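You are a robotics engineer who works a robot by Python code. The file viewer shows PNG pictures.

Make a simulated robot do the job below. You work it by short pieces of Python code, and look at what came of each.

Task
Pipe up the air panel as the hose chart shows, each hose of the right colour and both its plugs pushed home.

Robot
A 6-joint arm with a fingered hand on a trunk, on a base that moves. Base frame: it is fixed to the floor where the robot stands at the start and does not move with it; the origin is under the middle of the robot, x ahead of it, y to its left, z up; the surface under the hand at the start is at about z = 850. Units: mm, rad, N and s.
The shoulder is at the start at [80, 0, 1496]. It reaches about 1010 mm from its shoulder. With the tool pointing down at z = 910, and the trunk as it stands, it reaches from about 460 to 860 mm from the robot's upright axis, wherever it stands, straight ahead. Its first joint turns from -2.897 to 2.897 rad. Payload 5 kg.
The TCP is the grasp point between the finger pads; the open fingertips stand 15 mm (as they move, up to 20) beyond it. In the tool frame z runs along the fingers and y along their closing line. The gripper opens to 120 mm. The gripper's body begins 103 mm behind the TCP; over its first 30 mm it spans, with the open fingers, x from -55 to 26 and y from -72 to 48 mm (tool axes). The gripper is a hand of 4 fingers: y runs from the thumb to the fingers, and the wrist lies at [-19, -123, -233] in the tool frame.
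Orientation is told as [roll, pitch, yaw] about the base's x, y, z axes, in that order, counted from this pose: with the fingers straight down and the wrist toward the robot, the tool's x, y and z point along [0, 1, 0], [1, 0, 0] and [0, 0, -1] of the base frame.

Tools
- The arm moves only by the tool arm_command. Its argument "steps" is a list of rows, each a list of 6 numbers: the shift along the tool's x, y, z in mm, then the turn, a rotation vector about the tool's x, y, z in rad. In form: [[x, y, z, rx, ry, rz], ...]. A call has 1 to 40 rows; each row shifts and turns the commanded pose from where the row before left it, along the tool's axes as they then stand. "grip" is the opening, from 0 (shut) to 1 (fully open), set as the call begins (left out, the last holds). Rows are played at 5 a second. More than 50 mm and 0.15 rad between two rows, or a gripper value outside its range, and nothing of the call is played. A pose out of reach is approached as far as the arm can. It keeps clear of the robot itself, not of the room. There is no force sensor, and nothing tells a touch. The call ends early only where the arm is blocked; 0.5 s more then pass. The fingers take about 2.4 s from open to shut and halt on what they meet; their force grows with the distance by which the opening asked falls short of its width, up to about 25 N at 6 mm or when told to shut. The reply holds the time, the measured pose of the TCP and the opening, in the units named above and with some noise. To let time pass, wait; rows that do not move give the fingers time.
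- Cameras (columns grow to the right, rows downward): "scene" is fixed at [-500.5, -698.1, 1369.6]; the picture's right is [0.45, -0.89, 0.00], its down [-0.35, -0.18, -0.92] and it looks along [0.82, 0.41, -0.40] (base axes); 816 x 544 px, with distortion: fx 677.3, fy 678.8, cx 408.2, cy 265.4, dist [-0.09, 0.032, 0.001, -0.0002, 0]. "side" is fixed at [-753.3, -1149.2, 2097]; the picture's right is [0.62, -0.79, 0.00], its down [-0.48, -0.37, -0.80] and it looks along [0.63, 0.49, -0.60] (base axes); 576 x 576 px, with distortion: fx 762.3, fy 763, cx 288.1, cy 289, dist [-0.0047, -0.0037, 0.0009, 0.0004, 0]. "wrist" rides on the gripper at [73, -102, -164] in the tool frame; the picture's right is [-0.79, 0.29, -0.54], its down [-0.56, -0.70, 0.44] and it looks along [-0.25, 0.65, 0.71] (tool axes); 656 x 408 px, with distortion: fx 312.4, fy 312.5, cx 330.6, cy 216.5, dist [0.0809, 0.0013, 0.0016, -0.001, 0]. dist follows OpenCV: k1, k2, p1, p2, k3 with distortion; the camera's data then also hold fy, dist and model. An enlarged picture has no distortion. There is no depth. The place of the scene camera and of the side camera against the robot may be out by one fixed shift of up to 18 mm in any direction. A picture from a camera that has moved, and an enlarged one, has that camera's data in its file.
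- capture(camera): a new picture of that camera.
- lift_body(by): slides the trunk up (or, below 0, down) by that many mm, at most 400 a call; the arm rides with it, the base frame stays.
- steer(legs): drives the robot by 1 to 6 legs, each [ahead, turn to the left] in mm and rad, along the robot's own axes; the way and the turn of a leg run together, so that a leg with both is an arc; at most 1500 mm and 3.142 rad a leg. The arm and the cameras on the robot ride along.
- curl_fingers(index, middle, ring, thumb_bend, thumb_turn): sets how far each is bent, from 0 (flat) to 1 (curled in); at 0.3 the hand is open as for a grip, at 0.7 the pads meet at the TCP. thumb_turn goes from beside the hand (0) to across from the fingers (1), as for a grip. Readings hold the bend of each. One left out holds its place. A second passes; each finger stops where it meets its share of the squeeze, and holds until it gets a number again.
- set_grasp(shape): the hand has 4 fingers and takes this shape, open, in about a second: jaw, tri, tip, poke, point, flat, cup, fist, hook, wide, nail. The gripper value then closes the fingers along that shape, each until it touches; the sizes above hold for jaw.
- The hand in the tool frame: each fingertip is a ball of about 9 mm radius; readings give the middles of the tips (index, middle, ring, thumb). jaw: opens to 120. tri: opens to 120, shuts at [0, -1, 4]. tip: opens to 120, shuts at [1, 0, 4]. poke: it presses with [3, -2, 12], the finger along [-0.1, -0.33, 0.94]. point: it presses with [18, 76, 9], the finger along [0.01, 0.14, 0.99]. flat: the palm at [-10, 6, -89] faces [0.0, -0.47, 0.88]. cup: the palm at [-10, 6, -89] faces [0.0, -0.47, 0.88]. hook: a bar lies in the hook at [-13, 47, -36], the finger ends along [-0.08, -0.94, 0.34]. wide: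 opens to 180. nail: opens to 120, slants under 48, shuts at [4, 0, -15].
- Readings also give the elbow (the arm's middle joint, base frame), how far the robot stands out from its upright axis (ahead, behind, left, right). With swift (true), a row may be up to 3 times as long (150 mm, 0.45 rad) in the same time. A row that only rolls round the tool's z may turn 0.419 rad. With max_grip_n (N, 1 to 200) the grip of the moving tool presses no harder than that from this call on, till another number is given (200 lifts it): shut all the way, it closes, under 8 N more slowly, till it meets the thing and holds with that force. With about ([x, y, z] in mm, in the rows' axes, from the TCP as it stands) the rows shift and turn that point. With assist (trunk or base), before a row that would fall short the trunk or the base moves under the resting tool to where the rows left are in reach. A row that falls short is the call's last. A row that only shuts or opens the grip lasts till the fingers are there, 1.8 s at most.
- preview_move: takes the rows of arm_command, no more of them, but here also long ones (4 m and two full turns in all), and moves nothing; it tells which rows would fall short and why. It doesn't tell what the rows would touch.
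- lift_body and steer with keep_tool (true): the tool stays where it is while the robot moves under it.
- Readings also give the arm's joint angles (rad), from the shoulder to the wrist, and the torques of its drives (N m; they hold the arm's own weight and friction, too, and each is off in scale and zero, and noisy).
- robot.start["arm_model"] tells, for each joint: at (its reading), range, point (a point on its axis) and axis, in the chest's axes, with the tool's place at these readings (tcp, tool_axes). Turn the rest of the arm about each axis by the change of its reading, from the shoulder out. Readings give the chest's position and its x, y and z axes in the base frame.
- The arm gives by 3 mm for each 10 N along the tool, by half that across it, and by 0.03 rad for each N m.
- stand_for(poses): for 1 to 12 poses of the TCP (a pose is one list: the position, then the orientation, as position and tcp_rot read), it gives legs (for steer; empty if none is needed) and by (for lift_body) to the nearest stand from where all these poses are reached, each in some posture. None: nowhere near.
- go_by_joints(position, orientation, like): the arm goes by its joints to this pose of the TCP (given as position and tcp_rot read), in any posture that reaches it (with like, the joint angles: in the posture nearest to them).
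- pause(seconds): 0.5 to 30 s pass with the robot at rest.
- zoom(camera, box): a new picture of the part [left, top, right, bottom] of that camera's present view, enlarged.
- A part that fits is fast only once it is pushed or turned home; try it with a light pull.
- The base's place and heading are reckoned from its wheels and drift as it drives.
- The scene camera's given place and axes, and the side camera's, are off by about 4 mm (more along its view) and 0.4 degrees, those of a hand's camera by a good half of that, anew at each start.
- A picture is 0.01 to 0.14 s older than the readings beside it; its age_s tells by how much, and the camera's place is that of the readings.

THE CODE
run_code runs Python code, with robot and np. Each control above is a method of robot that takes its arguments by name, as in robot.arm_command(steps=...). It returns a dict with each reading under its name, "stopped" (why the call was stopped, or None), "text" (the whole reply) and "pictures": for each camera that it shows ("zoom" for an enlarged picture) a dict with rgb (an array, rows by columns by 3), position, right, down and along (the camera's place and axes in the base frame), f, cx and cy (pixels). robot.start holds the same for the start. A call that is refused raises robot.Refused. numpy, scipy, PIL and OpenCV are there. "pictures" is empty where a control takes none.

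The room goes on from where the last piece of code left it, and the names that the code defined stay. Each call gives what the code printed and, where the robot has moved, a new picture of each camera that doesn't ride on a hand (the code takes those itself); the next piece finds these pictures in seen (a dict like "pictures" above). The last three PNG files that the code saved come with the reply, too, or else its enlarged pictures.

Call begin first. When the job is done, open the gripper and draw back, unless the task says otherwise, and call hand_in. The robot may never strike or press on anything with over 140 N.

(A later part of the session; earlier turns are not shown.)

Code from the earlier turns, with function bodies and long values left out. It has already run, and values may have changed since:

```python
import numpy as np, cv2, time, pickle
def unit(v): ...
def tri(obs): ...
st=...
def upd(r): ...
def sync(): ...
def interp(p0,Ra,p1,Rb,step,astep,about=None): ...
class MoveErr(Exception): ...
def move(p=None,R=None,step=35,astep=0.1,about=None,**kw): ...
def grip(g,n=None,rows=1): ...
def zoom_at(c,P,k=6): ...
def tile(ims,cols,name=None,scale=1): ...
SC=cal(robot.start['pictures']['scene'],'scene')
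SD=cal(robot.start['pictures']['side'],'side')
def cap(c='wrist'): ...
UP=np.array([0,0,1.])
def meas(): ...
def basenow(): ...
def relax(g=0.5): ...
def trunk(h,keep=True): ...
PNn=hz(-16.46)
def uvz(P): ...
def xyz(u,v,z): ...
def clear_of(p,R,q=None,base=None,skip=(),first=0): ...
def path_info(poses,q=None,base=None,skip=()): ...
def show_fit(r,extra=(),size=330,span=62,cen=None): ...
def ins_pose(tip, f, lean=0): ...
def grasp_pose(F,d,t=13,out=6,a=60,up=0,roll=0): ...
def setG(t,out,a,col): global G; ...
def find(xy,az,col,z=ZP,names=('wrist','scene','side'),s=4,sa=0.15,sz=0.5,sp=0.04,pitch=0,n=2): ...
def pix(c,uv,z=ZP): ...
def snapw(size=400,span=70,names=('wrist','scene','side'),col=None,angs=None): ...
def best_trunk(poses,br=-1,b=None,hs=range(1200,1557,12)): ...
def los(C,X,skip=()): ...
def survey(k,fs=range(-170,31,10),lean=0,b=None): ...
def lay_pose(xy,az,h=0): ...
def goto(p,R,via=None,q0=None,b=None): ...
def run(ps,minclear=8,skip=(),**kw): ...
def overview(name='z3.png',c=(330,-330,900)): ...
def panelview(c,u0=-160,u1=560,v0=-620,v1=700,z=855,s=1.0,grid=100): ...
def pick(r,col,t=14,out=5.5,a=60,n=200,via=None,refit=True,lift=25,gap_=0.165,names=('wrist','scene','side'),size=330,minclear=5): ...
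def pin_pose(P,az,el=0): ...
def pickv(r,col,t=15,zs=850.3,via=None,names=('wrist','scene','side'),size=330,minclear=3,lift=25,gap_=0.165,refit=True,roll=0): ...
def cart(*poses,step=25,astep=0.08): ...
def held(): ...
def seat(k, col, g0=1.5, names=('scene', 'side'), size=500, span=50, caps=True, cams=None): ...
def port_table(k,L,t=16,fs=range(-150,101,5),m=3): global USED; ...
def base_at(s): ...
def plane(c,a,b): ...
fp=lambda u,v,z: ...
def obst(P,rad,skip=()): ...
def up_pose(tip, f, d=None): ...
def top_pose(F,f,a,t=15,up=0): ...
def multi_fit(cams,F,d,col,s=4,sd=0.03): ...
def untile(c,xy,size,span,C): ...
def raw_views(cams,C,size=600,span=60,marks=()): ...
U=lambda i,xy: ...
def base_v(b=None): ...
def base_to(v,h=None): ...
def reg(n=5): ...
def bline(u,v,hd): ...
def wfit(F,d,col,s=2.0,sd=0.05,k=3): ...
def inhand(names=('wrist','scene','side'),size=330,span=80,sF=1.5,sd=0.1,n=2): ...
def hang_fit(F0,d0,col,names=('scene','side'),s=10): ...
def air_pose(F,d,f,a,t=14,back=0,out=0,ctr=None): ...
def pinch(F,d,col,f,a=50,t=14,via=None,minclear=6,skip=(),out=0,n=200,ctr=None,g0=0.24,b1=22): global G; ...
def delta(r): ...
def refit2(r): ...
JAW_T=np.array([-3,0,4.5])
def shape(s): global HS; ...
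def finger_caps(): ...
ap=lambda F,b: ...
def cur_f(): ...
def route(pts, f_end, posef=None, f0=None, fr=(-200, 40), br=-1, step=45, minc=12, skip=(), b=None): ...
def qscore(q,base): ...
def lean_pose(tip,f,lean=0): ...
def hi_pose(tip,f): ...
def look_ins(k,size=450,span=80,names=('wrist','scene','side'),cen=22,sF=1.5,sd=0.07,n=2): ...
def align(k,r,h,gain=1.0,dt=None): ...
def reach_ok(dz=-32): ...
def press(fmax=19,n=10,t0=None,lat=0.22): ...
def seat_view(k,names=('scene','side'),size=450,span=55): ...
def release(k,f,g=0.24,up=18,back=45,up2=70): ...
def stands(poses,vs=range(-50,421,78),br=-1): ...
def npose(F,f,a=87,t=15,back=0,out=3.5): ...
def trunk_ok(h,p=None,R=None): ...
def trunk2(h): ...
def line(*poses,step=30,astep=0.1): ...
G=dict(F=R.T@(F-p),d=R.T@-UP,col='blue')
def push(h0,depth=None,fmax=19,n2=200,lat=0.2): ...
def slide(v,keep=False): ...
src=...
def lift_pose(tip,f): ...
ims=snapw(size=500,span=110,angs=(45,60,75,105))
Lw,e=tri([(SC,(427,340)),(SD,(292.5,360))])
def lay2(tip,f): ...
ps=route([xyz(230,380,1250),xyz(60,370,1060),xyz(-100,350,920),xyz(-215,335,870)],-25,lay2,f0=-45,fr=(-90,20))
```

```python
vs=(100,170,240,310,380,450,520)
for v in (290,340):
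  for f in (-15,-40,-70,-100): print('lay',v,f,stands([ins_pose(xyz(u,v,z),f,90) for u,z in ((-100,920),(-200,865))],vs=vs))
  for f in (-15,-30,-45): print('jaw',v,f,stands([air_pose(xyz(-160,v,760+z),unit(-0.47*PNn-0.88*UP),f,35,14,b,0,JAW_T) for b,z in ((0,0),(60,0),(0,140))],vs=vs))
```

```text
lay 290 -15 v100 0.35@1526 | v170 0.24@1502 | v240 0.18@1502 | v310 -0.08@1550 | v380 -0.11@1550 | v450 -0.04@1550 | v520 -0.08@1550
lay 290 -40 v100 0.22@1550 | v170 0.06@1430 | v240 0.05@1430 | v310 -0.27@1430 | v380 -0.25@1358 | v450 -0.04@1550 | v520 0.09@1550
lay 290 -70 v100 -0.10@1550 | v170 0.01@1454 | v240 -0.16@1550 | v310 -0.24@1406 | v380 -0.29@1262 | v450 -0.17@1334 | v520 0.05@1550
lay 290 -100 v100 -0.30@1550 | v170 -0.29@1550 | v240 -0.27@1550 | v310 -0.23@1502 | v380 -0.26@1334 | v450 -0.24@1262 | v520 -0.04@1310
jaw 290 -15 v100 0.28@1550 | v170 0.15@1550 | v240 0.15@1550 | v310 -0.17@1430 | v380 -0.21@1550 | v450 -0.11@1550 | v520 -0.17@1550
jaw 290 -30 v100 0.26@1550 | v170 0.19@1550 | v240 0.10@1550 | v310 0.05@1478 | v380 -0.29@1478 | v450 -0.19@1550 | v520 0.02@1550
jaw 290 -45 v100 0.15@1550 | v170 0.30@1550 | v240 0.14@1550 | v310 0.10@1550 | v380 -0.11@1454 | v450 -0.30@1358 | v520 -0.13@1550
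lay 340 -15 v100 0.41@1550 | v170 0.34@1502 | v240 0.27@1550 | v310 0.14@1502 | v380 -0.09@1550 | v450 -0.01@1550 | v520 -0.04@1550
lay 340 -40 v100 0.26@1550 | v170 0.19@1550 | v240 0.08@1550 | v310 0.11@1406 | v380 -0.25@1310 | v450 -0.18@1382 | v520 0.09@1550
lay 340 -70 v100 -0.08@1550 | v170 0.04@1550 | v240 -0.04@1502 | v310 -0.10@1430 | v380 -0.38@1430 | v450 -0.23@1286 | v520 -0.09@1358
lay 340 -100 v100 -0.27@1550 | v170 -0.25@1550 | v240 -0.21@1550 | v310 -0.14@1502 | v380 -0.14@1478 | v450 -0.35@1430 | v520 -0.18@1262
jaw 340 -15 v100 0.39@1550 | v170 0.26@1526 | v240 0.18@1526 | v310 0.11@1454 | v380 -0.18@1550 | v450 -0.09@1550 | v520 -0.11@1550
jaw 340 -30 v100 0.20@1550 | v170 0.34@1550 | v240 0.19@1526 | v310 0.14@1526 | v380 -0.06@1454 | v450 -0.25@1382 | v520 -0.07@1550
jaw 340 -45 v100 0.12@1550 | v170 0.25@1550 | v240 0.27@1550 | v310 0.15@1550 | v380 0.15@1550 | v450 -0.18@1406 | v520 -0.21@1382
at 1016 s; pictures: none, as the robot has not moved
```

```python
ps=route([xyz(230,390,1250),xyz(60,385,1060),xyz(-60,370,930)],-15,lay2,f0=-45,fr=(-90,20)); run(ps,12); print(st.r['gripper_width']); 
trunk2(1505)
run(cart(ins_pose(xyz(-150,362,880),-12,90),ins_pose(xyz(-205,355,852),-12,90),step=20),8)
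grip(0.25,n=200,rows=6); move(st.p+[0,0,60]+25*PNn,step=25); shape('jaw'); grip(0.24,rows=4); upd(robot.pause(seconds=3))
c1=zoom_at('scene',xyz(-150,350,800),4); c2=zoom_at('side',xyz(-150,350,800),5); w=cap(); tile([c1,c2,w],3,'z1.png')
```

```text
route f [-45, -45, -45, -45, -45, -45, -45, -45, -45, -45, -35, -25, -15, -15] min 0.24
{'ok': True, 'n': 29, 'q': array([-1.16, -0.16,  0.  ,  1.86,  0.66, -1.72, -1.65]), 'jump': 0.07, 'clear': (76.8, 'table', 0, 28), 'score': 0.24}
5.9
trunk 1505 (0.14, 225.5)
{'ok': True, 'n': 10, 'q': array([-1.02, -0.45,  0.  ,  1.99,  0.61, -1.75, -1.87]), 'jump': 0.04, 'clear': (36.4, 'table', 1, 5), 'score': -0.02}
at 1040 s; pictures: scene, side
```

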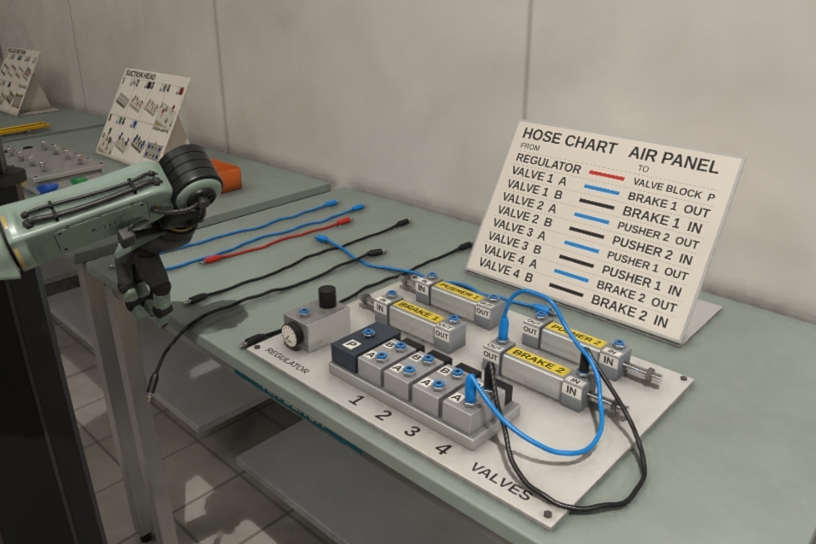

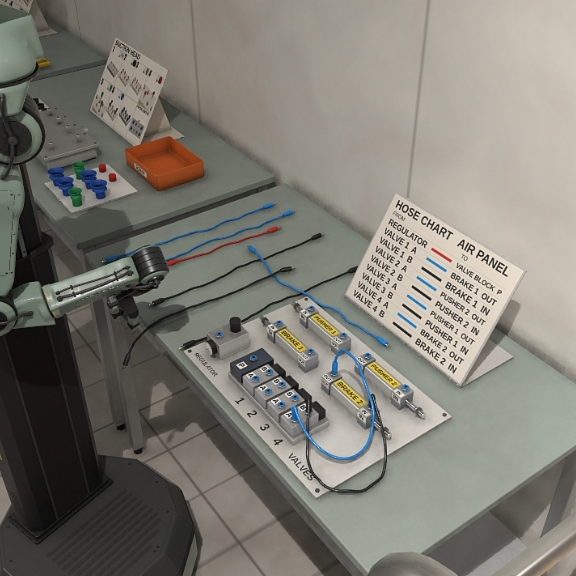

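```python
F0,e=tri([(SC,(150.5,393)),(SD,(126,364))]); print(uvz(F0),e)
rH=hang_fit(F0,unit(-0.45*PNn-0.88*UP),'black',s=4,names=('wrist','scene','side')); tile(show_fit(rH,size=400,span=120),3,'z1.png')
for f in (-45,-30,-15):
    ps=[air_pose(rH['F']+[0,0,z],rH['d'],f,35,14,b,0,JAW_T) for b,z in ((0,0),(60,0),(0,120))]; print(f,clear_of(*ps[0]),stands(ps,vs=(240,300,360)))
```

```text
[-158.12  379.9   755.91] [1.13 1.13]
[135.19  77.32 766.03] [-164.18  367.64  766.03] [-0.5   0.04 -0.86] [(111, 144), (172, 183), (151, 162)]
-45 (9.5, 'table', 21) v240 0.35@1550 | v300 0.31@1550 | v360 0.22@1550
-30 (18.4, 'table', 21) v240 0.35@1550 | v300 0.24@1526 | v360 0.21@1550
-15 (27.4, 'table', 11) v240 0.31@1526 | v300 0.25@1526 | v360 0.14@1478
at 1040 s; pictures: z1.png
```

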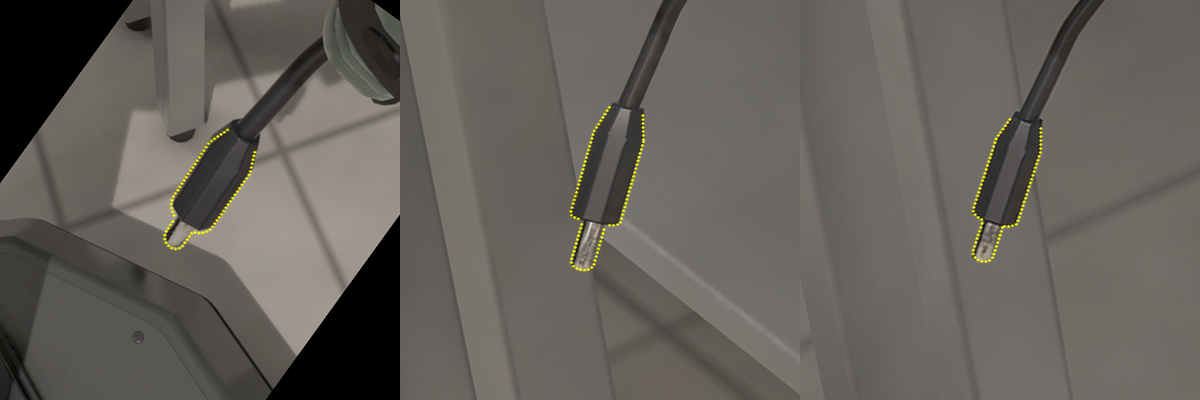

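```python
src='''
def jawpick(rH,col,f,a=35,t=15,n=12,names=('wrist','scene','side'),via=None,minclear=6):
    global G
    d=rH['d']; F=rH['F'].copy(); ap=lambda F,b:air_pose(F,d,f,a,t,b,0,np.array([-1.8,0,4.5]))
    run(goto(*ap(F,45),via=via if via is not None else [ap(F-12*PNn,100)]),minclear); sync(); move(*ap(F,22),step=12)
    r=wfit(F,d,col); print('shift',r['F']-F,r['q'])
    if r['q'][0][0]<0.5*r['q'][0][1] or np.linalg.norm(r['F']-F)>6: tile(show_fit(r,size=400,span=100),1,'z1.png'); raise MoveErr('refit doubtful')
    F2=F+(r['F']-12*r['d'])-(F-12*d); relax(0.6); move(*ap(F2,0),step=8)
    p,R=meas(); G=dict(F=R.T@(F2-p),d=R.T@d,col=col); ims=inhand(names,sd=0.05)
    dd=unit(G['d']); c=G['F']-t*dd; sh=c-[-1.8,c[1],4.5]; print('centre',c)
    if np.linalg.norm(sh)>6: tile(ims,3,'z1.png'); raise MoveErr('plug displaced')
    if np.linalg.norm(sh)>1.2: move(st.p+st.R@sh*0.8); G['F']=G['F']-sh*0.8
    grip(0,n=5,rows=10); grip(0,n=n,rows=4); print(st.r['gripper_width'],st.r['fingertips'])
    return ims[:2]+inhand(names)[:2]
'''
exec(src); open('libZ2.py','w').write(src)
trunk2(1535)
ims=jawpick(rH,'black',-32); tile(ims,4,'z1.png')
```

```text
trunk 1535 (0.01, 282.2)
{'ok': True, 'n': 8, 'q': array([-1.57, -0.57,  0.  ,  2.  ,  0.29, -1.14, -1.17]), 'jump': 0.15, 'clear': (22.2, 'table', 11, 7), 'score': 0.07}
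shift [-0.66  0.78 -0.02] [(118, 120)]
G [ 5.7   0.89 16.77] a 35.1 yaw -3.3 [(128, 139), (68, 91), (52, 67)] w 29.3
centre [-2.91  1.76  4.52]
3.1 [[8.0, 11.2, 4.5], [-13.8, 8.8, 5.1], [-35.5, 3.9, 0.5], [-0.3, -13.1, 2.9]]
G [ 4.63  0.14 17.39] a 28.9 yaw -5.4 [(66, 71), (74, 99), (59, 83)] w 3.1
at 1049 s; pictures: scene, side, z1.png
```

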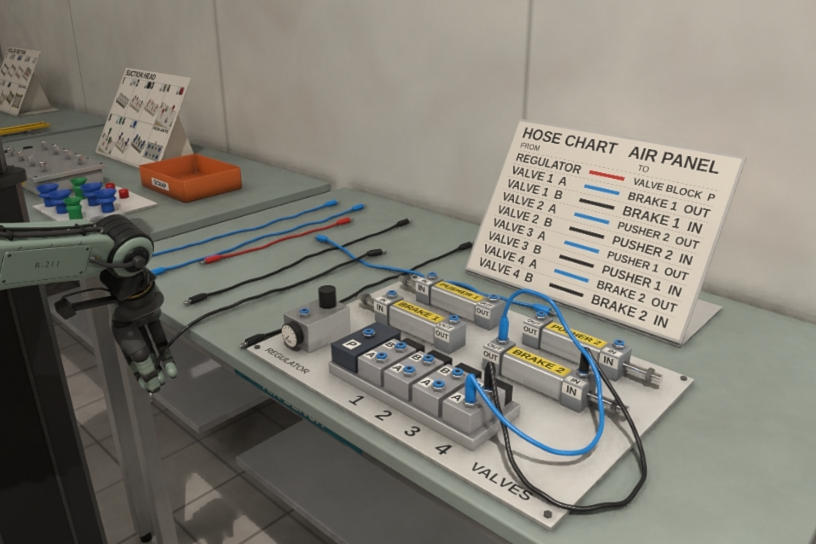

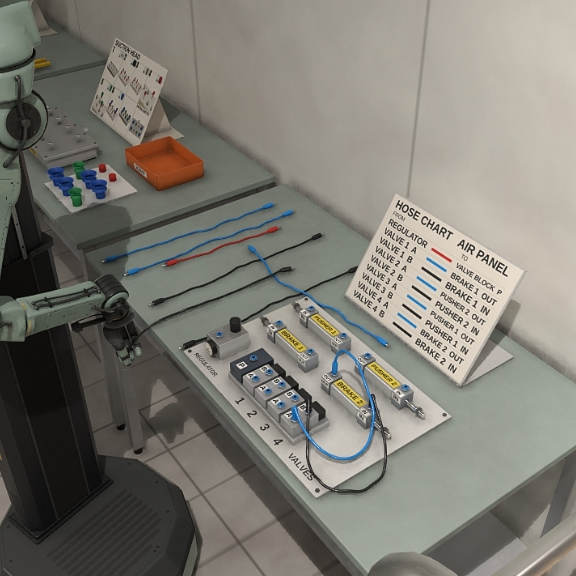

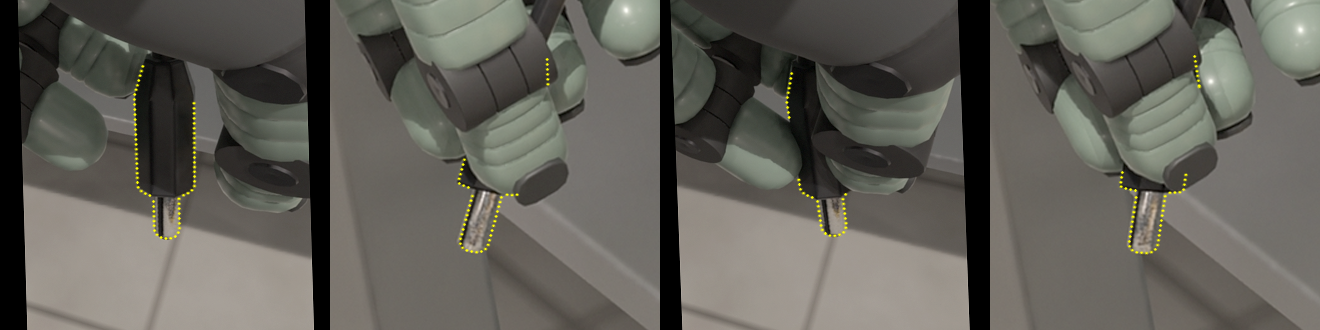

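```python
run(interp(st.p,st.R,st.p+[0,0,125]-3*PNn,st.R,20,0.1),8); trunk(1556)
ps=route([xyz(-90,370,935),xyz(60,360,1020),xyz(190,380,1200),xyz(190,370,1320)],-100,hi_pose); run(ps,12)
slide(690,keep=True)
ps=route([xyz(80,260,1330),xyz(-55,185,1310),xyz(-60,185,1130)],-160,hi_pose); run(ps,12); print(st.r['gripper_width']); upd(robot.pause(seconds=1))
overview(c=xyz(0,150,950))
```

```text
{'ok': True, 'n': 7, 'q': array([-1.49, -0.61,  0.  ,  2.26,  0.29, -1.37, -1.18]), 'jump': 0.06, 'clear': (16.5, 'table', 21, 0), 'score': 0.2}
route f [-30, -60, -90, -100, -100, -100, -100, -100, -100, -90, -80, -80, -110, -110, -110, -100] min -0.13
{'ok': True, 'n': 46, 'q': array([-1.92,  0.48,  0.  ,  2.09, -1.12, -1.75, -0.57]), 'jump': 0.55, 'clear': (63.2, 'table', 10, 0), 'score': -0.13}
Traceback (most recent call last):
  File "code174", line 2, in <module>
    ps=route([xyz(-90,370,935),xyz(60,360,1020),xyz(190,380,1200),xyz(190,370,1320)],-100,hi_pose); run(ps,12)
                                                                                                    ~~~^^^^^^^
MoveErr: path refused
at 1052 s; pictures: scene, side
```

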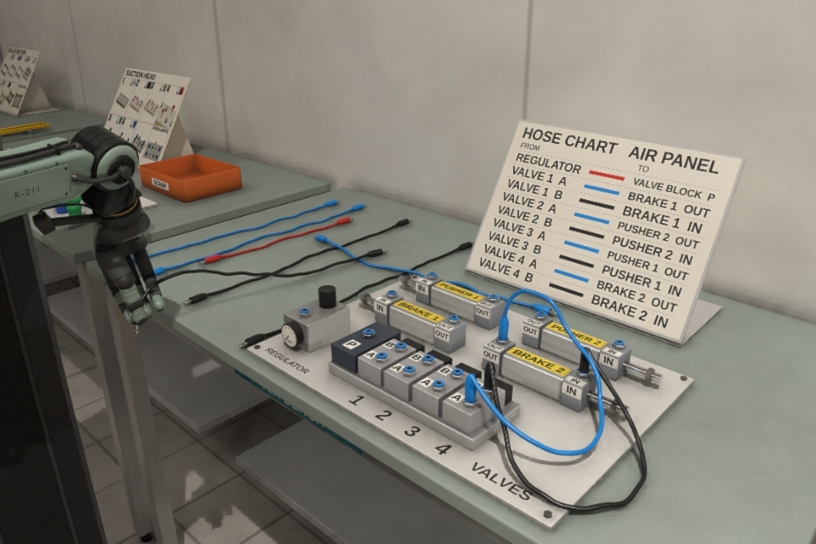

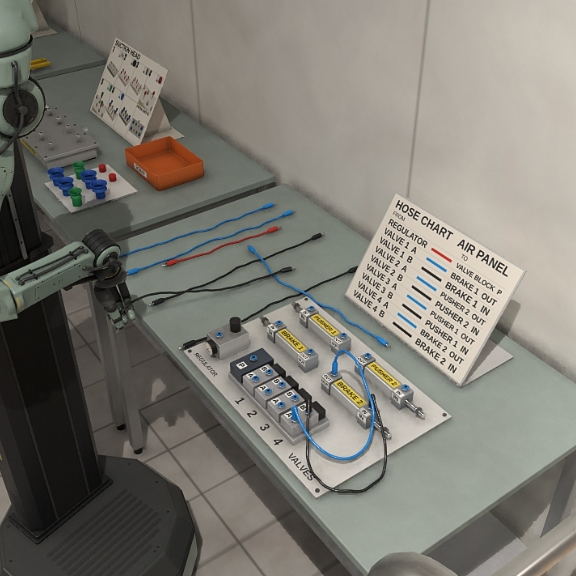

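```python
import inspect,glob,os
import re
def src(name):
    out=None
    order=['lib%d.py'%i for i in range(10)]+['lib%s.py'%c for c in 'ABCDEFGHIJKLMNOPQRSTUVWXY']+['libZ.py','libZ1.py','libZ2.py']+sorted(glob.glob('libZ[3-9].py'))+sorted(glob.glob('libZZ*.py'))
    for f in order:
        if not os.path.exists(f): continue
        t=open(f).read()
        m=re.search(r'^(def|class) '+name+r'\b.*?(?=^\S|\Z)',t,re.S|re.M)
        if m:
            # extend: find end at next top-level
            s=t[m.start():]
            lines=s.split('\n'); o=[lines[0]]
            for l in lines[1:]:
                if l and not l[0].isspace(): break
                o.append(l)
            out=(f,'\n'.join(o))
    return out
for n in ['route','hi_pose','up_pose','lean_pose','slide','path_info','jawpick','run','line','cart','goto','trunk2','stands','best_trunk','move','play','clear_of','air_pose','npose','ins_pose']:
    s=src(n); print('#',s[0] if s else n); print(s[1] if s else 'none')
```

```text
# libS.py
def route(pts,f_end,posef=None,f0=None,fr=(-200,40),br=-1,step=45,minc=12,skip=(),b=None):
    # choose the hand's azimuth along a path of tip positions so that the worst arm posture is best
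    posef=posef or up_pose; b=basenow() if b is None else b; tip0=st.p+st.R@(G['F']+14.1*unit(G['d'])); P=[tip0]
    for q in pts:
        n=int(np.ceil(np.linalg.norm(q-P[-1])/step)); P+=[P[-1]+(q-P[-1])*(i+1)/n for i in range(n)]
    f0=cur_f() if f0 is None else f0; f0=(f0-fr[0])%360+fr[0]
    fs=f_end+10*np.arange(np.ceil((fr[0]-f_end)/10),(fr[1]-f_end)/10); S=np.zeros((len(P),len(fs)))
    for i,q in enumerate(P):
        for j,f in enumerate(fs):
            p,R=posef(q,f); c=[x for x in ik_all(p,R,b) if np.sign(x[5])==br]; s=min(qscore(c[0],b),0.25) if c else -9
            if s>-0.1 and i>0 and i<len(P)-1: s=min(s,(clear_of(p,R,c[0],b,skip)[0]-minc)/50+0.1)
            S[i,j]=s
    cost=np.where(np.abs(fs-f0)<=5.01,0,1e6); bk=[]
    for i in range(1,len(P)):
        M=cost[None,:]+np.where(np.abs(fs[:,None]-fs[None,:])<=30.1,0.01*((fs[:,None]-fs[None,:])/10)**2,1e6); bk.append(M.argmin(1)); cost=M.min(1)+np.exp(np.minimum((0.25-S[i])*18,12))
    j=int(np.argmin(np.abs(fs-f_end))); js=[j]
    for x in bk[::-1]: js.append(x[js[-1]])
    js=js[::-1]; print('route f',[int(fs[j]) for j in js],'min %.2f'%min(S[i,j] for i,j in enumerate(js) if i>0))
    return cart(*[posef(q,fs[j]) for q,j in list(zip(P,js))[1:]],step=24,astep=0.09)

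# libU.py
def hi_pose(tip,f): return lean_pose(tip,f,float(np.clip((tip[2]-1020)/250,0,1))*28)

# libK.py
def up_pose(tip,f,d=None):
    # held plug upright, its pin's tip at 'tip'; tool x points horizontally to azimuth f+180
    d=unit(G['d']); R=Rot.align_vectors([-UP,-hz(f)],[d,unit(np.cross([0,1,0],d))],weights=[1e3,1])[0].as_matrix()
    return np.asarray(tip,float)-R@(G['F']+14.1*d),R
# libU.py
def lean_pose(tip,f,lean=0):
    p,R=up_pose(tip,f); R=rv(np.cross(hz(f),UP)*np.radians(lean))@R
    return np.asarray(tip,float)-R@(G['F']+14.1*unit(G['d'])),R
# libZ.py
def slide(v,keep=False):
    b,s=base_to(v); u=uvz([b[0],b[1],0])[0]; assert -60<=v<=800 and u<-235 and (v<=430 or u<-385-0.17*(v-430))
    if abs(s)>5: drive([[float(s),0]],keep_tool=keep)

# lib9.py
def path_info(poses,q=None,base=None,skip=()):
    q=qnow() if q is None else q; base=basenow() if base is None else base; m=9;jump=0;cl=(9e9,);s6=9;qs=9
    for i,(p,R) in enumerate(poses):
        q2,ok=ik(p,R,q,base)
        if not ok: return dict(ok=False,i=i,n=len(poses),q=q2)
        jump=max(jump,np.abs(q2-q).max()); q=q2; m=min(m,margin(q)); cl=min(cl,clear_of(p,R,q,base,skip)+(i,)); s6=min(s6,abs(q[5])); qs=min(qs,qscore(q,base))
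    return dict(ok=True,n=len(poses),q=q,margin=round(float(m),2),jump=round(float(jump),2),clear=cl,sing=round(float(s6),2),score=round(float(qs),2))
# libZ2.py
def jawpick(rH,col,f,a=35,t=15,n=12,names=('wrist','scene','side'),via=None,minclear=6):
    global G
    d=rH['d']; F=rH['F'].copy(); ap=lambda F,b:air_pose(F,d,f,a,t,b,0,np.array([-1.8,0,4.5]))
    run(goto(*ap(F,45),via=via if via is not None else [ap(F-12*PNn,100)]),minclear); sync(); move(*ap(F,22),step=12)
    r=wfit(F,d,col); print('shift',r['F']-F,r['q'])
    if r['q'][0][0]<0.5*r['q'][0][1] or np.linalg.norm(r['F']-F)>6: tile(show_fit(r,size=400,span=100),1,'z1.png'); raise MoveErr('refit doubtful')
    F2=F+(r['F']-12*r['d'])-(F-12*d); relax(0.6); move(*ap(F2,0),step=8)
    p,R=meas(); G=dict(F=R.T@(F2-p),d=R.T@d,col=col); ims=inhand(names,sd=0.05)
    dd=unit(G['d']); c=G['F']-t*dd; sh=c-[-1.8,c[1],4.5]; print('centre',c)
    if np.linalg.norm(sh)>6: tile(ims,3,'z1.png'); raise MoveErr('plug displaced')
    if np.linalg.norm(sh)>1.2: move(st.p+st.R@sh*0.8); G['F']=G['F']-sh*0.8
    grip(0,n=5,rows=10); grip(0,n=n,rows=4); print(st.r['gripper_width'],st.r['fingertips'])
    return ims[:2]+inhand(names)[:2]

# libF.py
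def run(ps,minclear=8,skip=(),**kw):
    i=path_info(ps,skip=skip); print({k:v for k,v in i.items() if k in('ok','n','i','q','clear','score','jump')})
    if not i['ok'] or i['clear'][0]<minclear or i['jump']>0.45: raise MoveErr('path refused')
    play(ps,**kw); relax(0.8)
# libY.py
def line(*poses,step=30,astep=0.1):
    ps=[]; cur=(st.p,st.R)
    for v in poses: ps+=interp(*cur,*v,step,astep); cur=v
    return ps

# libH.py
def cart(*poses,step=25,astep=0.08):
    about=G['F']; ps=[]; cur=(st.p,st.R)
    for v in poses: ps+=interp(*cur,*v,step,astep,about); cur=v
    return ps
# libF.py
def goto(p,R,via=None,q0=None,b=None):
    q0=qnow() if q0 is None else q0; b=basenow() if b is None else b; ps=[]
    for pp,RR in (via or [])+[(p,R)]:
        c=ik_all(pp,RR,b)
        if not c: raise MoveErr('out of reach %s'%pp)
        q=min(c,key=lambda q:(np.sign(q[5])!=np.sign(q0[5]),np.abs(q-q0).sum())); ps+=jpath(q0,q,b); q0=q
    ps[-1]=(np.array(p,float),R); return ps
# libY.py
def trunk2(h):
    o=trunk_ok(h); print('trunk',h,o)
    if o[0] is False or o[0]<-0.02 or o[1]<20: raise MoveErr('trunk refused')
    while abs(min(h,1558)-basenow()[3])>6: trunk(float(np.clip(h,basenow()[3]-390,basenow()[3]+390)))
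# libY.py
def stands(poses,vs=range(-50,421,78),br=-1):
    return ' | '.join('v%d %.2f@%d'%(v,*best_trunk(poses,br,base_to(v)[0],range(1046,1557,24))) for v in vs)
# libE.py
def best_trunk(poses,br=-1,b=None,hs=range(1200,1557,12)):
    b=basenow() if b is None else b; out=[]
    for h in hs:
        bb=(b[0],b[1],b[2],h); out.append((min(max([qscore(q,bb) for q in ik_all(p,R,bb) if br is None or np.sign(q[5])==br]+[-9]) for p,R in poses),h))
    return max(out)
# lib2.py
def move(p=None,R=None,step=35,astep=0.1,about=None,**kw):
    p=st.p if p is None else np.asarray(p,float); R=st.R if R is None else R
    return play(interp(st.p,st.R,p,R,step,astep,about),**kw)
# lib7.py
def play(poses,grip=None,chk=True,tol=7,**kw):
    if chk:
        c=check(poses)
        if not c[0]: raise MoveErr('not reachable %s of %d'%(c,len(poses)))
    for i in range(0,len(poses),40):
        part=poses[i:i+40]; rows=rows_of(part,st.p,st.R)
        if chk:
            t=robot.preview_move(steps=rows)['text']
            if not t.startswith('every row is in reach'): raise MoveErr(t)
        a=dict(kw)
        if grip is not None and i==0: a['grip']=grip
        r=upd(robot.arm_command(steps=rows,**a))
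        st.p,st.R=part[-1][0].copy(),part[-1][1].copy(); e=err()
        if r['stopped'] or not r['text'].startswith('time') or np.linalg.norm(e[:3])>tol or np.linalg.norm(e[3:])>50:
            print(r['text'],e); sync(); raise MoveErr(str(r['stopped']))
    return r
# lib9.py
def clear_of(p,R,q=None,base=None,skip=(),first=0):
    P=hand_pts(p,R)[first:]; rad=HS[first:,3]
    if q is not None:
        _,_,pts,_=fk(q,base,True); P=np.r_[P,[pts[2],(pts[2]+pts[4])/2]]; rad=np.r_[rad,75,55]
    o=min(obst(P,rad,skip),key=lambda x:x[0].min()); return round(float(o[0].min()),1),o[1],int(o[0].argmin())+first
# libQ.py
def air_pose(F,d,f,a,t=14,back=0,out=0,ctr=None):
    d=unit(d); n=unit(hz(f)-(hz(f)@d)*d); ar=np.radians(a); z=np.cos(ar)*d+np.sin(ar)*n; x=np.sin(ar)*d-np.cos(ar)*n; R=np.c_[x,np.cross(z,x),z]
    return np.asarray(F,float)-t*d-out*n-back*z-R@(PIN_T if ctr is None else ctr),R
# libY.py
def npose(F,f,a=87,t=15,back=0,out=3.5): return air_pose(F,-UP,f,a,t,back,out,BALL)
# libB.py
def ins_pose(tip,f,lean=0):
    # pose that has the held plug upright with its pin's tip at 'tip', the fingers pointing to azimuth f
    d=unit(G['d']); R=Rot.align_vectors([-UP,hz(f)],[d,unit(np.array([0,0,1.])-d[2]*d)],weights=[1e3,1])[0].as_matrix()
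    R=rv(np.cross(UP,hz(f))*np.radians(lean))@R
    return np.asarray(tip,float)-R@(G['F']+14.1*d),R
at 1052 s; pictures: none, as the robot has not moved
```

```python
for n in ['find','pickv','hang_fit','inhand','look_ins','align','reach_ok','push','press','seat_view','release','reg','force','setG','grip','views','overview','panelview','raw_views','untile','tri','fit_plug','show_fit','multi_fit','wfit','base_to','top_pose','lift_pose','lay2','grasp_pose','Rpick','Rins']:
    s=src(n); print('#',s[0] if s else n); print(s[1] if s else 'none')
```

```text
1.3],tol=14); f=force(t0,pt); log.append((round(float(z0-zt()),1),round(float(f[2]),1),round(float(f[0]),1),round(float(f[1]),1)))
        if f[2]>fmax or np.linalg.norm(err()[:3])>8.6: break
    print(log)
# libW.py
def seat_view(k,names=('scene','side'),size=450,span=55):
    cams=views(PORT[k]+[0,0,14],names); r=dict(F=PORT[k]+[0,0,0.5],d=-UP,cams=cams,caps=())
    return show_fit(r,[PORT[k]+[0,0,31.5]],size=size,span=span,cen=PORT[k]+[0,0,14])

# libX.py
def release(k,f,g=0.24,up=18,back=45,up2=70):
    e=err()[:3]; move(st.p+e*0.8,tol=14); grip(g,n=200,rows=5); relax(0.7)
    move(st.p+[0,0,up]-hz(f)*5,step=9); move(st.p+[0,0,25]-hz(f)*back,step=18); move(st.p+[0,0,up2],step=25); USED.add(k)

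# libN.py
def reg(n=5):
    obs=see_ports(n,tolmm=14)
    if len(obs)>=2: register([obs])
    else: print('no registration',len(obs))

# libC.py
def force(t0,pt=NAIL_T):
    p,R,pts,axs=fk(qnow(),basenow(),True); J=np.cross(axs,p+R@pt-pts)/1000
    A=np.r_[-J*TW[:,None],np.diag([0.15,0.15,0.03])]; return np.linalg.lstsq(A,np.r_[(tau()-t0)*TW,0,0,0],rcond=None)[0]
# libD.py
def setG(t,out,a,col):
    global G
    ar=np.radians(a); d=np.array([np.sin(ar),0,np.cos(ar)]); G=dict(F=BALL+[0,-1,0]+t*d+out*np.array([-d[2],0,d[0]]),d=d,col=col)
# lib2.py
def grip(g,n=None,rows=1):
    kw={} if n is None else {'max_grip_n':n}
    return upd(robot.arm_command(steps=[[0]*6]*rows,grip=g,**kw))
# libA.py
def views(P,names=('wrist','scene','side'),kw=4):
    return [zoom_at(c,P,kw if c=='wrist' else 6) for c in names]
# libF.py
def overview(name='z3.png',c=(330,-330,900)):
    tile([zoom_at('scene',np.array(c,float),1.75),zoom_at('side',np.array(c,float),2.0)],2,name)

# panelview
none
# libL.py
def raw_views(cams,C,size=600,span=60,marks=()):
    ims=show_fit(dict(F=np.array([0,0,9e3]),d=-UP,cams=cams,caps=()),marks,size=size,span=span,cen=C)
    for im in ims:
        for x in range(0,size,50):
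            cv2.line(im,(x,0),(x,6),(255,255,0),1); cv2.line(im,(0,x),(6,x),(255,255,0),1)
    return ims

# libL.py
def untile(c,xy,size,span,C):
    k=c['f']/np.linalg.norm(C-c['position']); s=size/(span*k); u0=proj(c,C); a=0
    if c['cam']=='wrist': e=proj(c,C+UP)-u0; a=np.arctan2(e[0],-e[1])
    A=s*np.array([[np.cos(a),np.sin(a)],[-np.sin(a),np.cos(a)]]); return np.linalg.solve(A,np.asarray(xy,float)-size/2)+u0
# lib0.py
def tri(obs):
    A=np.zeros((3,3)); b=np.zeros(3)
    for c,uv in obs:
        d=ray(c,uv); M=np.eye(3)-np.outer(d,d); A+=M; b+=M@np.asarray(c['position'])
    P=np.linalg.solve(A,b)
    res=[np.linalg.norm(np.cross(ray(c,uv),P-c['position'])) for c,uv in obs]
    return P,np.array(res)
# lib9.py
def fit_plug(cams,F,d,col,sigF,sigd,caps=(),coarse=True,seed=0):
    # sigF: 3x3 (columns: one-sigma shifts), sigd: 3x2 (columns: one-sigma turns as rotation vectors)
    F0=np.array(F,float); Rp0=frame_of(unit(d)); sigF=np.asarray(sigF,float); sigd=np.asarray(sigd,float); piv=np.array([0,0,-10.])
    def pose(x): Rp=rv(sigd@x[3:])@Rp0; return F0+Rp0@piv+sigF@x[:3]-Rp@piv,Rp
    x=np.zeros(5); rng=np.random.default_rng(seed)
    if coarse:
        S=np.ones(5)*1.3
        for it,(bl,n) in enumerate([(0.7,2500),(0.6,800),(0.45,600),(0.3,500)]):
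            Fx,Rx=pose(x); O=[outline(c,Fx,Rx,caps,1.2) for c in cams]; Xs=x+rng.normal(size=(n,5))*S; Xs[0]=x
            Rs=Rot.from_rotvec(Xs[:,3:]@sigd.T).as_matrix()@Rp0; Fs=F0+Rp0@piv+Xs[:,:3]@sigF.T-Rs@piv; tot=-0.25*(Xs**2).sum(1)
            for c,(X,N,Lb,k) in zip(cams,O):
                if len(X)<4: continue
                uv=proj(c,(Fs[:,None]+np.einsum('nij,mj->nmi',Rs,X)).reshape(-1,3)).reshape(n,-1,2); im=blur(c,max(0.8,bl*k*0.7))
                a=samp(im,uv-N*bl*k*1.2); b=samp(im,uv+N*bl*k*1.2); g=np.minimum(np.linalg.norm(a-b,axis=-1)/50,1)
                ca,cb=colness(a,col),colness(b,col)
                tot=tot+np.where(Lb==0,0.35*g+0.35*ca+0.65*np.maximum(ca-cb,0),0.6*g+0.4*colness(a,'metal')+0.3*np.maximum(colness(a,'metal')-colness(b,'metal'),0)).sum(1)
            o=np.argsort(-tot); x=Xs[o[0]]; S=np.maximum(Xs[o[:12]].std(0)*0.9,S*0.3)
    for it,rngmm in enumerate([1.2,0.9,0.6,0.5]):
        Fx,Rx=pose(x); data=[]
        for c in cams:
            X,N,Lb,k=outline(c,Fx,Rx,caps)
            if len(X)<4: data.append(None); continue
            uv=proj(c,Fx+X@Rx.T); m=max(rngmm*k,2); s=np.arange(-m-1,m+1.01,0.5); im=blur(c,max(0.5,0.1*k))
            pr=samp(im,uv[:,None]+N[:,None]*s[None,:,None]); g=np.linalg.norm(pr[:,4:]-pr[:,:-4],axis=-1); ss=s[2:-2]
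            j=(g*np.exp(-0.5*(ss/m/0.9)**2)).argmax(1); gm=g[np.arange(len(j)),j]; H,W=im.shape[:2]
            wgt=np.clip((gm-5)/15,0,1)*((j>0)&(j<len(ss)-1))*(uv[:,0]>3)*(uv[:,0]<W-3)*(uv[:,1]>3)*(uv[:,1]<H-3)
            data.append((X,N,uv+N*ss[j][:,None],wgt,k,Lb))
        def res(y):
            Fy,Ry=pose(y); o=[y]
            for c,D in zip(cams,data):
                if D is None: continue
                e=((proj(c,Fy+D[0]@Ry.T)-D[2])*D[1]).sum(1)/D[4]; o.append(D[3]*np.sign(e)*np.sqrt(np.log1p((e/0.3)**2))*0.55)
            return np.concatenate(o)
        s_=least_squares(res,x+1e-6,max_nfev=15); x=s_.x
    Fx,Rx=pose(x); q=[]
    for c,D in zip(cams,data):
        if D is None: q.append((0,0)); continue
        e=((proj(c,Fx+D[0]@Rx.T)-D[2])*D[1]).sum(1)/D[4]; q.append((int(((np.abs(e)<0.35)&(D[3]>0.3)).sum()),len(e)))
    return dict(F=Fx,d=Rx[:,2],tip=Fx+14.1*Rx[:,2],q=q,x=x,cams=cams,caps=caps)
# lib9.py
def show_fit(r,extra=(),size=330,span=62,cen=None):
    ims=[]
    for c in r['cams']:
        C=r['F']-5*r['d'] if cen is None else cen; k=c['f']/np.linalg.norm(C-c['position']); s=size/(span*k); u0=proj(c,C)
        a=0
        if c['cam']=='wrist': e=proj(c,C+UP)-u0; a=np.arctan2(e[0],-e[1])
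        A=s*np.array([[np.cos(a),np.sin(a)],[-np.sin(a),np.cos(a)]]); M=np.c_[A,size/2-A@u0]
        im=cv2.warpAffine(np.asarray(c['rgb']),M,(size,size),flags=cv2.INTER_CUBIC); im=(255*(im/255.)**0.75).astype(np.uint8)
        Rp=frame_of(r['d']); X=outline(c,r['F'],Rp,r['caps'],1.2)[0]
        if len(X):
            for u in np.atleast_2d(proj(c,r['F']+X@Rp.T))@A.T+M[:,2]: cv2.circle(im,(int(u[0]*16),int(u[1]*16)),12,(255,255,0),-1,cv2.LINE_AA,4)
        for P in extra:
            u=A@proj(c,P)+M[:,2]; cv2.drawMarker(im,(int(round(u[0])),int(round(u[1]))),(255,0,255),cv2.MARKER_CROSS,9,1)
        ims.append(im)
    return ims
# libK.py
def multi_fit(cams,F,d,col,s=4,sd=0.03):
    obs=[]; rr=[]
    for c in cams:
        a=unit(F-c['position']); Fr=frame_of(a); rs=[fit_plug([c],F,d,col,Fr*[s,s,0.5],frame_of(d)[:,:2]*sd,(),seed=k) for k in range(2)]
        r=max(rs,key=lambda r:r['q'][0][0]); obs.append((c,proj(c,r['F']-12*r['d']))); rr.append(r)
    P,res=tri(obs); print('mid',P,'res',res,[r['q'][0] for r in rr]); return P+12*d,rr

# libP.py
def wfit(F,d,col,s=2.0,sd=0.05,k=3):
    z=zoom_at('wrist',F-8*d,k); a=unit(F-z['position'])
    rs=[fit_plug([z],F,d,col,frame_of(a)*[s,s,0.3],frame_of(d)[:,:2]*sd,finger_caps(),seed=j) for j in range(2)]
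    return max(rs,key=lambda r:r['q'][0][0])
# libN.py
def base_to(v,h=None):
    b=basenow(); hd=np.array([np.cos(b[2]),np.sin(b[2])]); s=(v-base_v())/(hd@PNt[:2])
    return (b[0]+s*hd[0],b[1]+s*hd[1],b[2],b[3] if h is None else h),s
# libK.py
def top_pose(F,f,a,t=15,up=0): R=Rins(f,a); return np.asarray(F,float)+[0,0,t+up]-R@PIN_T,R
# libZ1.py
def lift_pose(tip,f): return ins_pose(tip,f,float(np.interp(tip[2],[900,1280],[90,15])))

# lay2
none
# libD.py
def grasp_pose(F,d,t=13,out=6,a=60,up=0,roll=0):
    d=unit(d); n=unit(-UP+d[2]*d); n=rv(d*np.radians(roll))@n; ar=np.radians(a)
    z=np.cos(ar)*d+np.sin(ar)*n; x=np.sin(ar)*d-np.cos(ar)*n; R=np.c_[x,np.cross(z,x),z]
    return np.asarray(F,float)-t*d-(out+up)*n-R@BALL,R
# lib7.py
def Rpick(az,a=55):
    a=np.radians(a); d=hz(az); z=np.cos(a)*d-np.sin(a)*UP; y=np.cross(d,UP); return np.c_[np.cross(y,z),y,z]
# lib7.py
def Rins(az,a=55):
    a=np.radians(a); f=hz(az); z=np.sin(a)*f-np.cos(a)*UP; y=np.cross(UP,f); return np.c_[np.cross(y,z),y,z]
at 1052 s; pictures: none, as the robot has not moved
```

```python
for n in ['find','pickv','hang_fit','inhand','look_ins','align','reach_ok','push','press','qscore','obst','cur_f']:
    s=src(n); print('#',s[0] if s else n); print(s[1] if s else 'none')
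print(st.p,uvz(st.p),basenow(),base_v(),G,cur_f())
overview()
```

```text
116.66, 110.04,  12.  ],
        [121.65, 117.07, 110.77,  12.  ],
        [121.07, 116.64, 110.88,  12.  ]],

       [[153.03, 147.78, 139.9 ,  12.  ],
        [153.14, 147.37, 139.55,  12.  ],
        [153.11, 147.25, 140.15,  12.  ],
        ...,
        [122.36, 117.14, 111.57,  12.  ],
        [121.7 , 116.45, 111.77,  12.  ],
        [121.53, 116.28, 111.78,  12.  ]],

       [[152.51, 147.37, 139.93,  12.  ],
        [152.51, 147.24, 139.41,  12.  ],
        [152.58, 147.22, 140.05,  12.  ],
        ...,
        [122.44, 117.14, 112.55,  12.  ],
        [121.73, 116.37, 112.67,  12.  ],
        [121.61, 116.25, 112.67,  12.  ]]], shape=(542, 816, 4), dtype=float32)}}, {'position': array([ -748.84, -1145.99,  2107.06]), 'right': array([ 0.62, -0.79,  0.  ]), 'down': array([-0.48, -0.37, -0.8 ]), 'along': array([ 0.63,  0.49, -0.6 ]), 'f': 4571.1, 'cx': 1261.6, 'cy': -151.8, 'age_s': 0.028, 'rgb': array([[[ 91, 100,  89],
        [ 90,  99,  88],
        [ 90,  99,  87],
        ...,
        [ 50,  49,  49],
        [ 47,  47,  47],
        [ 46,  46,  46]],

       [[ 90,  99,  89],
        [ 90,  99,  88],
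        [ 89,  98,  87],
        ...,
        [ 46,  46,  45],
        [ 43,  43,  43],
        [ 42,  43,  43]],

       [[ 89,  99,  88],
        [ 90,  99,  88],
        [ 91, 100,  88],
        ...,
        [ 44,  44,  43],
        [ 42,  43,  43],
        [ 39,  40,  40]],

       ...,

       [[ 33,  29,  30],
        [ 32,  29,  29],
        [ 33,  31,  30],
        ...,
        [ 83,  79,  72],
        [ 84,  80,  73],
        [ 85,  80,  74]],

       [[ 33,  29,  30],
        [ 33,  30,  30],
        [ 31,  29,  28],
        ...,
        [ 84,  79,  72],
        [ 84,  79,  72],
        [ 83,  78,  72]],

       [[ 32,  28,  31],
        [ 33,  30,  30],
        [ 32,  30,  29],
        ...,
        [ 85,  80,  74],
        [ 83,  78,  71],
        [ 84,  78,  72]]], shape=(576, 576, 3), dtype=uint8), 'cam': 'side', '_f': {0: array([[[152.33, 159.69, 150.65, -16.  ],
        [151.49, 158.89, 149.8 , -16.  ],
        [151.49, 158.89, 148.95, -16.  ],
        ...,
        [112.92, 111.78, 111.78,  -0.16],
        [109.48, 109.48, 109.48,  -1.45],
        [108.31, 108.31, 108.31,  -2.2 ]],

       [[151.49, 158.89, 150.65, -16.  ],
        [151.49, 158.89, 149.8 , -16.  ],
        [150.65, 158.08, 148.95, -16.  ],
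        ...,
        [108.31, 108.31, 107.12,  -0.7 ],
        [104.71, 104.71, 104.71,  -2.38],
        [103.49, 104.71, 104.71,  -3.24]],

       [[150.65, 158.89, 149.8 , -16.  ],
        [151.49, 158.89, 149.8 , -16.  ],
        [152.33, 159.69, 149.8 , -16.  ],
        ...,
        [105.92, 105.92, 104.71,  -1.87],
        [103.49, 104.71, 104.71,  -4.22],
        [ 99.72, 101.  , 101.  ,  -5.23]],

       ...,

       [[ 91.73,  85.99,  87.46,  12.  ],
        [ 90.33,  85.99,  85.99,  12.  ],
        [ 91.73,  88.91,  87.46,  12.  ],
        ...,
        [145.48, 141.93, 135.5 ,  12.  ],
        [146.36, 142.83, 136.44,  12.  ],
        [147.22, 142.83, 137.37,  12.  ]],

       [[ 91.73,  85.99,  87.46,  12.  ],
        [ 91.73,  87.46,  87.46,  12.  ],
        [ 88.91,  85.99,  84.5 ,  12.  ],
        ...,
        [146.36, 141.93, 135.5 ,  12.  ],
        [146.36, 141.93, 135.5 ,  12.  ],
        [145.48, 141.03, 135.5 ,  12.  ]],

       [[ 90.33,  84.5 ,  88.91,  12.  ],
        [ 91.73,  87.46,  87.46,  12.  ],
        [ 90.33,  87.46,  85.99,  12.  ],
        ...,
        [147.22, 142.83, 137.37,  12.  ],
        [145.48, 141.03, 134.55,  12.  ],
        [146.36, 141.03, 135.5 ,  12.  ]]], shape=(576, 576, 4), dtype=float32), 1.0: array([[[151.56, 158.98, 150.01, -16.  ],
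        [151.46, 158.86, 149.75, -16.  ],
        [151.3 , 158.61, 149.3 , -16.  ],
        ...,
        [109.31, 109.28, 108.34,  -0.41],
        [107.22, 107.38, 107.07,  -1.82],
        [106.26, 106.58, 106.48,  -2.36]],

       [[151.5 , 158.95, 149.96, -16.  ],
        [151.47, 158.88, 149.75, -16.  ],
        [151.39, 158.74, 149.37, -16.  ],
        ...,
        [107.9 , 107.98, 106.98,  -0.74],
        [105.86, 106.22, 105.86,  -2.32],
        [104.88, 105.42, 105.3 ,  -2.91]],

       [[151.55, 158.95, 149.86, -16.  ],
        [151.63, 158.98, 149.73, -16.  ],
        [151.65, 159.  , 149.44, -16.  ],
        ...,
        [104.9 , 105.23, 104.23,  -1.6 ],
        [103.05, 103.76, 103.36,  -3.47],
        [102.13, 103.02, 102.85,  -4.16]],

       ...,

       [[ 91.3 ,  86.75,  87.07,  12.  ],
        [ 91.17,  86.94,  86.9 ,  12.  ],
        [ 90.94,  87.18,  86.59,  12.  ],
        ...,
        [146.31, 142.22, 136.11,  12.  ],
        [146.41, 142.37, 136.39,  12.  ],
        [146.47, 142.37, 136.54,  12.  ]],

       [[ 91.24,  86.55,  87.22,  12.  ],
        [ 91.02,  86.76,  86.86,  12.  ],
        [ 90.62,  87.02,  86.23,  12.  ],
        ...,
        [146.28, 142.  , 135.86,  12.  ],
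        [146.24, 141.94, 135.86,  12.  ],
        [146.2 , 141.85, 135.86,  12.  ]],

       [[ 91.22,  86.5 ,  87.38,  12.  ],
        [ 90.98,  86.72,  86.92,  12.  ],
        [ 90.53,  86.96,  86.08,  12.  ],
        ...,
        [146.31, 141.93, 135.82,  12.  ],
        [146.18, 141.74, 135.65,  12.  ],
        [146.09, 141.57, 135.55,  12.  ]]], shape=(576, 576, 4), dtype=float32), 0.5: array([[[152.01, 159.38, 150.47, -16.  ],
        [151.54, 158.94, 149.8 , -16.  ],
        [151.28, 158.62, 148.99, -16.  ],
        ...,
        [111.73, 111.12, 110.68,  -0.25],
        [108.7 , 108.64, 108.61,  -1.58],
        [107.53, 107.74, 107.73,  -2.26]],

       [[151.49, 158.95, 150.4 , -16.  ],
        [151.43, 158.84, 149.8 , -16.  ],
        [151.03, 158.44, 149.17, -16.  ],
        ...,
        [108.46, 108.39, 107.31,  -0.73],
        [105.3 , 105.51, 105.39,  -2.38],
        [103.92, 104.81, 104.81,  -3.15]],

       [[150.99, 158.89, 149.87, -16.  ],
        [151.56, 158.95, 149.8 , -16.  ],
        [152.02, 159.38, 149.65, -16.  ],
        ...,
        [105.45, 105.67, 104.47,  -1.79],
        [103.04, 104.06, 103.93,  -4.02],
        [100.65, 101.88, 101.88,  -4.93]],

       ...,

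       [[ 91.41,  86.09,  87.13,  12.  ],
        [ 90.92,  86.61,  86.61,  12.  ],
        [ 91.14,  87.88,  86.85,  12.  ],
        ...,
        [145.89, 142.17, 135.78,  12.  ],
        [146.37, 142.66, 136.45,  12.  ],
        [146.89, 142.66, 137.09,  12.  ]],

       [[ 91.58,  86.15,  87.55,  12.  ],
        [ 91.35,  87.06,  87.09,  12.  ],
        [ 89.7 ,  86.62,  85.32,  12.  ],
        ...,
        [146.35, 142.01, 135.73,  12.  ],
        [146.22, 141.87, 135.54,  12.  ],
        [145.87, 141.38, 135.66,  12.  ]],

       [[ 90.87,  85.38,  88.36,  12.  ],
        [ 91.43,  87.15,  87.39,  12.  ],
        [ 90.24,  87.1 ,  85.78,  12.  ],
        ...,
        [146.82, 142.41, 136.6 ,  12.  ],
        [145.87, 141.35, 135.07,  12.  ],
        [146.06, 141.07, 135.34,  12.  ]]], shape=(576, 576, 4), dtype=float32)}}], 'caps': [(array([140.15,  91.86, 773.36]), array([145.48, 105.35, 787.98]), 9.8), (array([145.48, 105.35, 787.98]), array([156.49, 131.65, 812.71]), 11.5), (array([156.49, 131.65, 812.71]), array([153.85, 139.43, 855.34]), 12), (array([157.61,  78.95, 776.54]), array([162.93,  92.44, 791.15]), 9.8), (array([162.93,  92.44, 791.15]), array([175.19, 120.88, 815.84]), 11.5), (array([175.19, 120.88, 815.84]), array([172.54, 128.66, 858.47]), 12), (array([173.74,  65.58, 785.31]), array([179.07,  79.07, 799.92]), 9.8), (array([179.07,  79.07, 799.92]), array([193.8 , 110.16, 818.95]), 11.5), (array([193.8 , 110.16, 818.95]), array([191.15, 117.94, 861.58]), 12), (array([134.79,  68.35, 782.35]), array([129.9 ,  67.55, 808.82]), 10.2), (array([129.9 ,  67.55, 808.82]), array([122.36,  66.7 , 848.83]), 13), (array([122.36,  66.7 , 848.83]), array([125.29,  81.11, 880.98]), 18), (array([165.46, 118.52, 874.23]), array([128.26,  65.87, 943.22]), 40), (array([128.26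,  65.87, 943.22]), array([  96.7 ,   38.83, 1038.78]), 45)]}} -32.07787646524062
at 1052 s; pictures: z3.png
```

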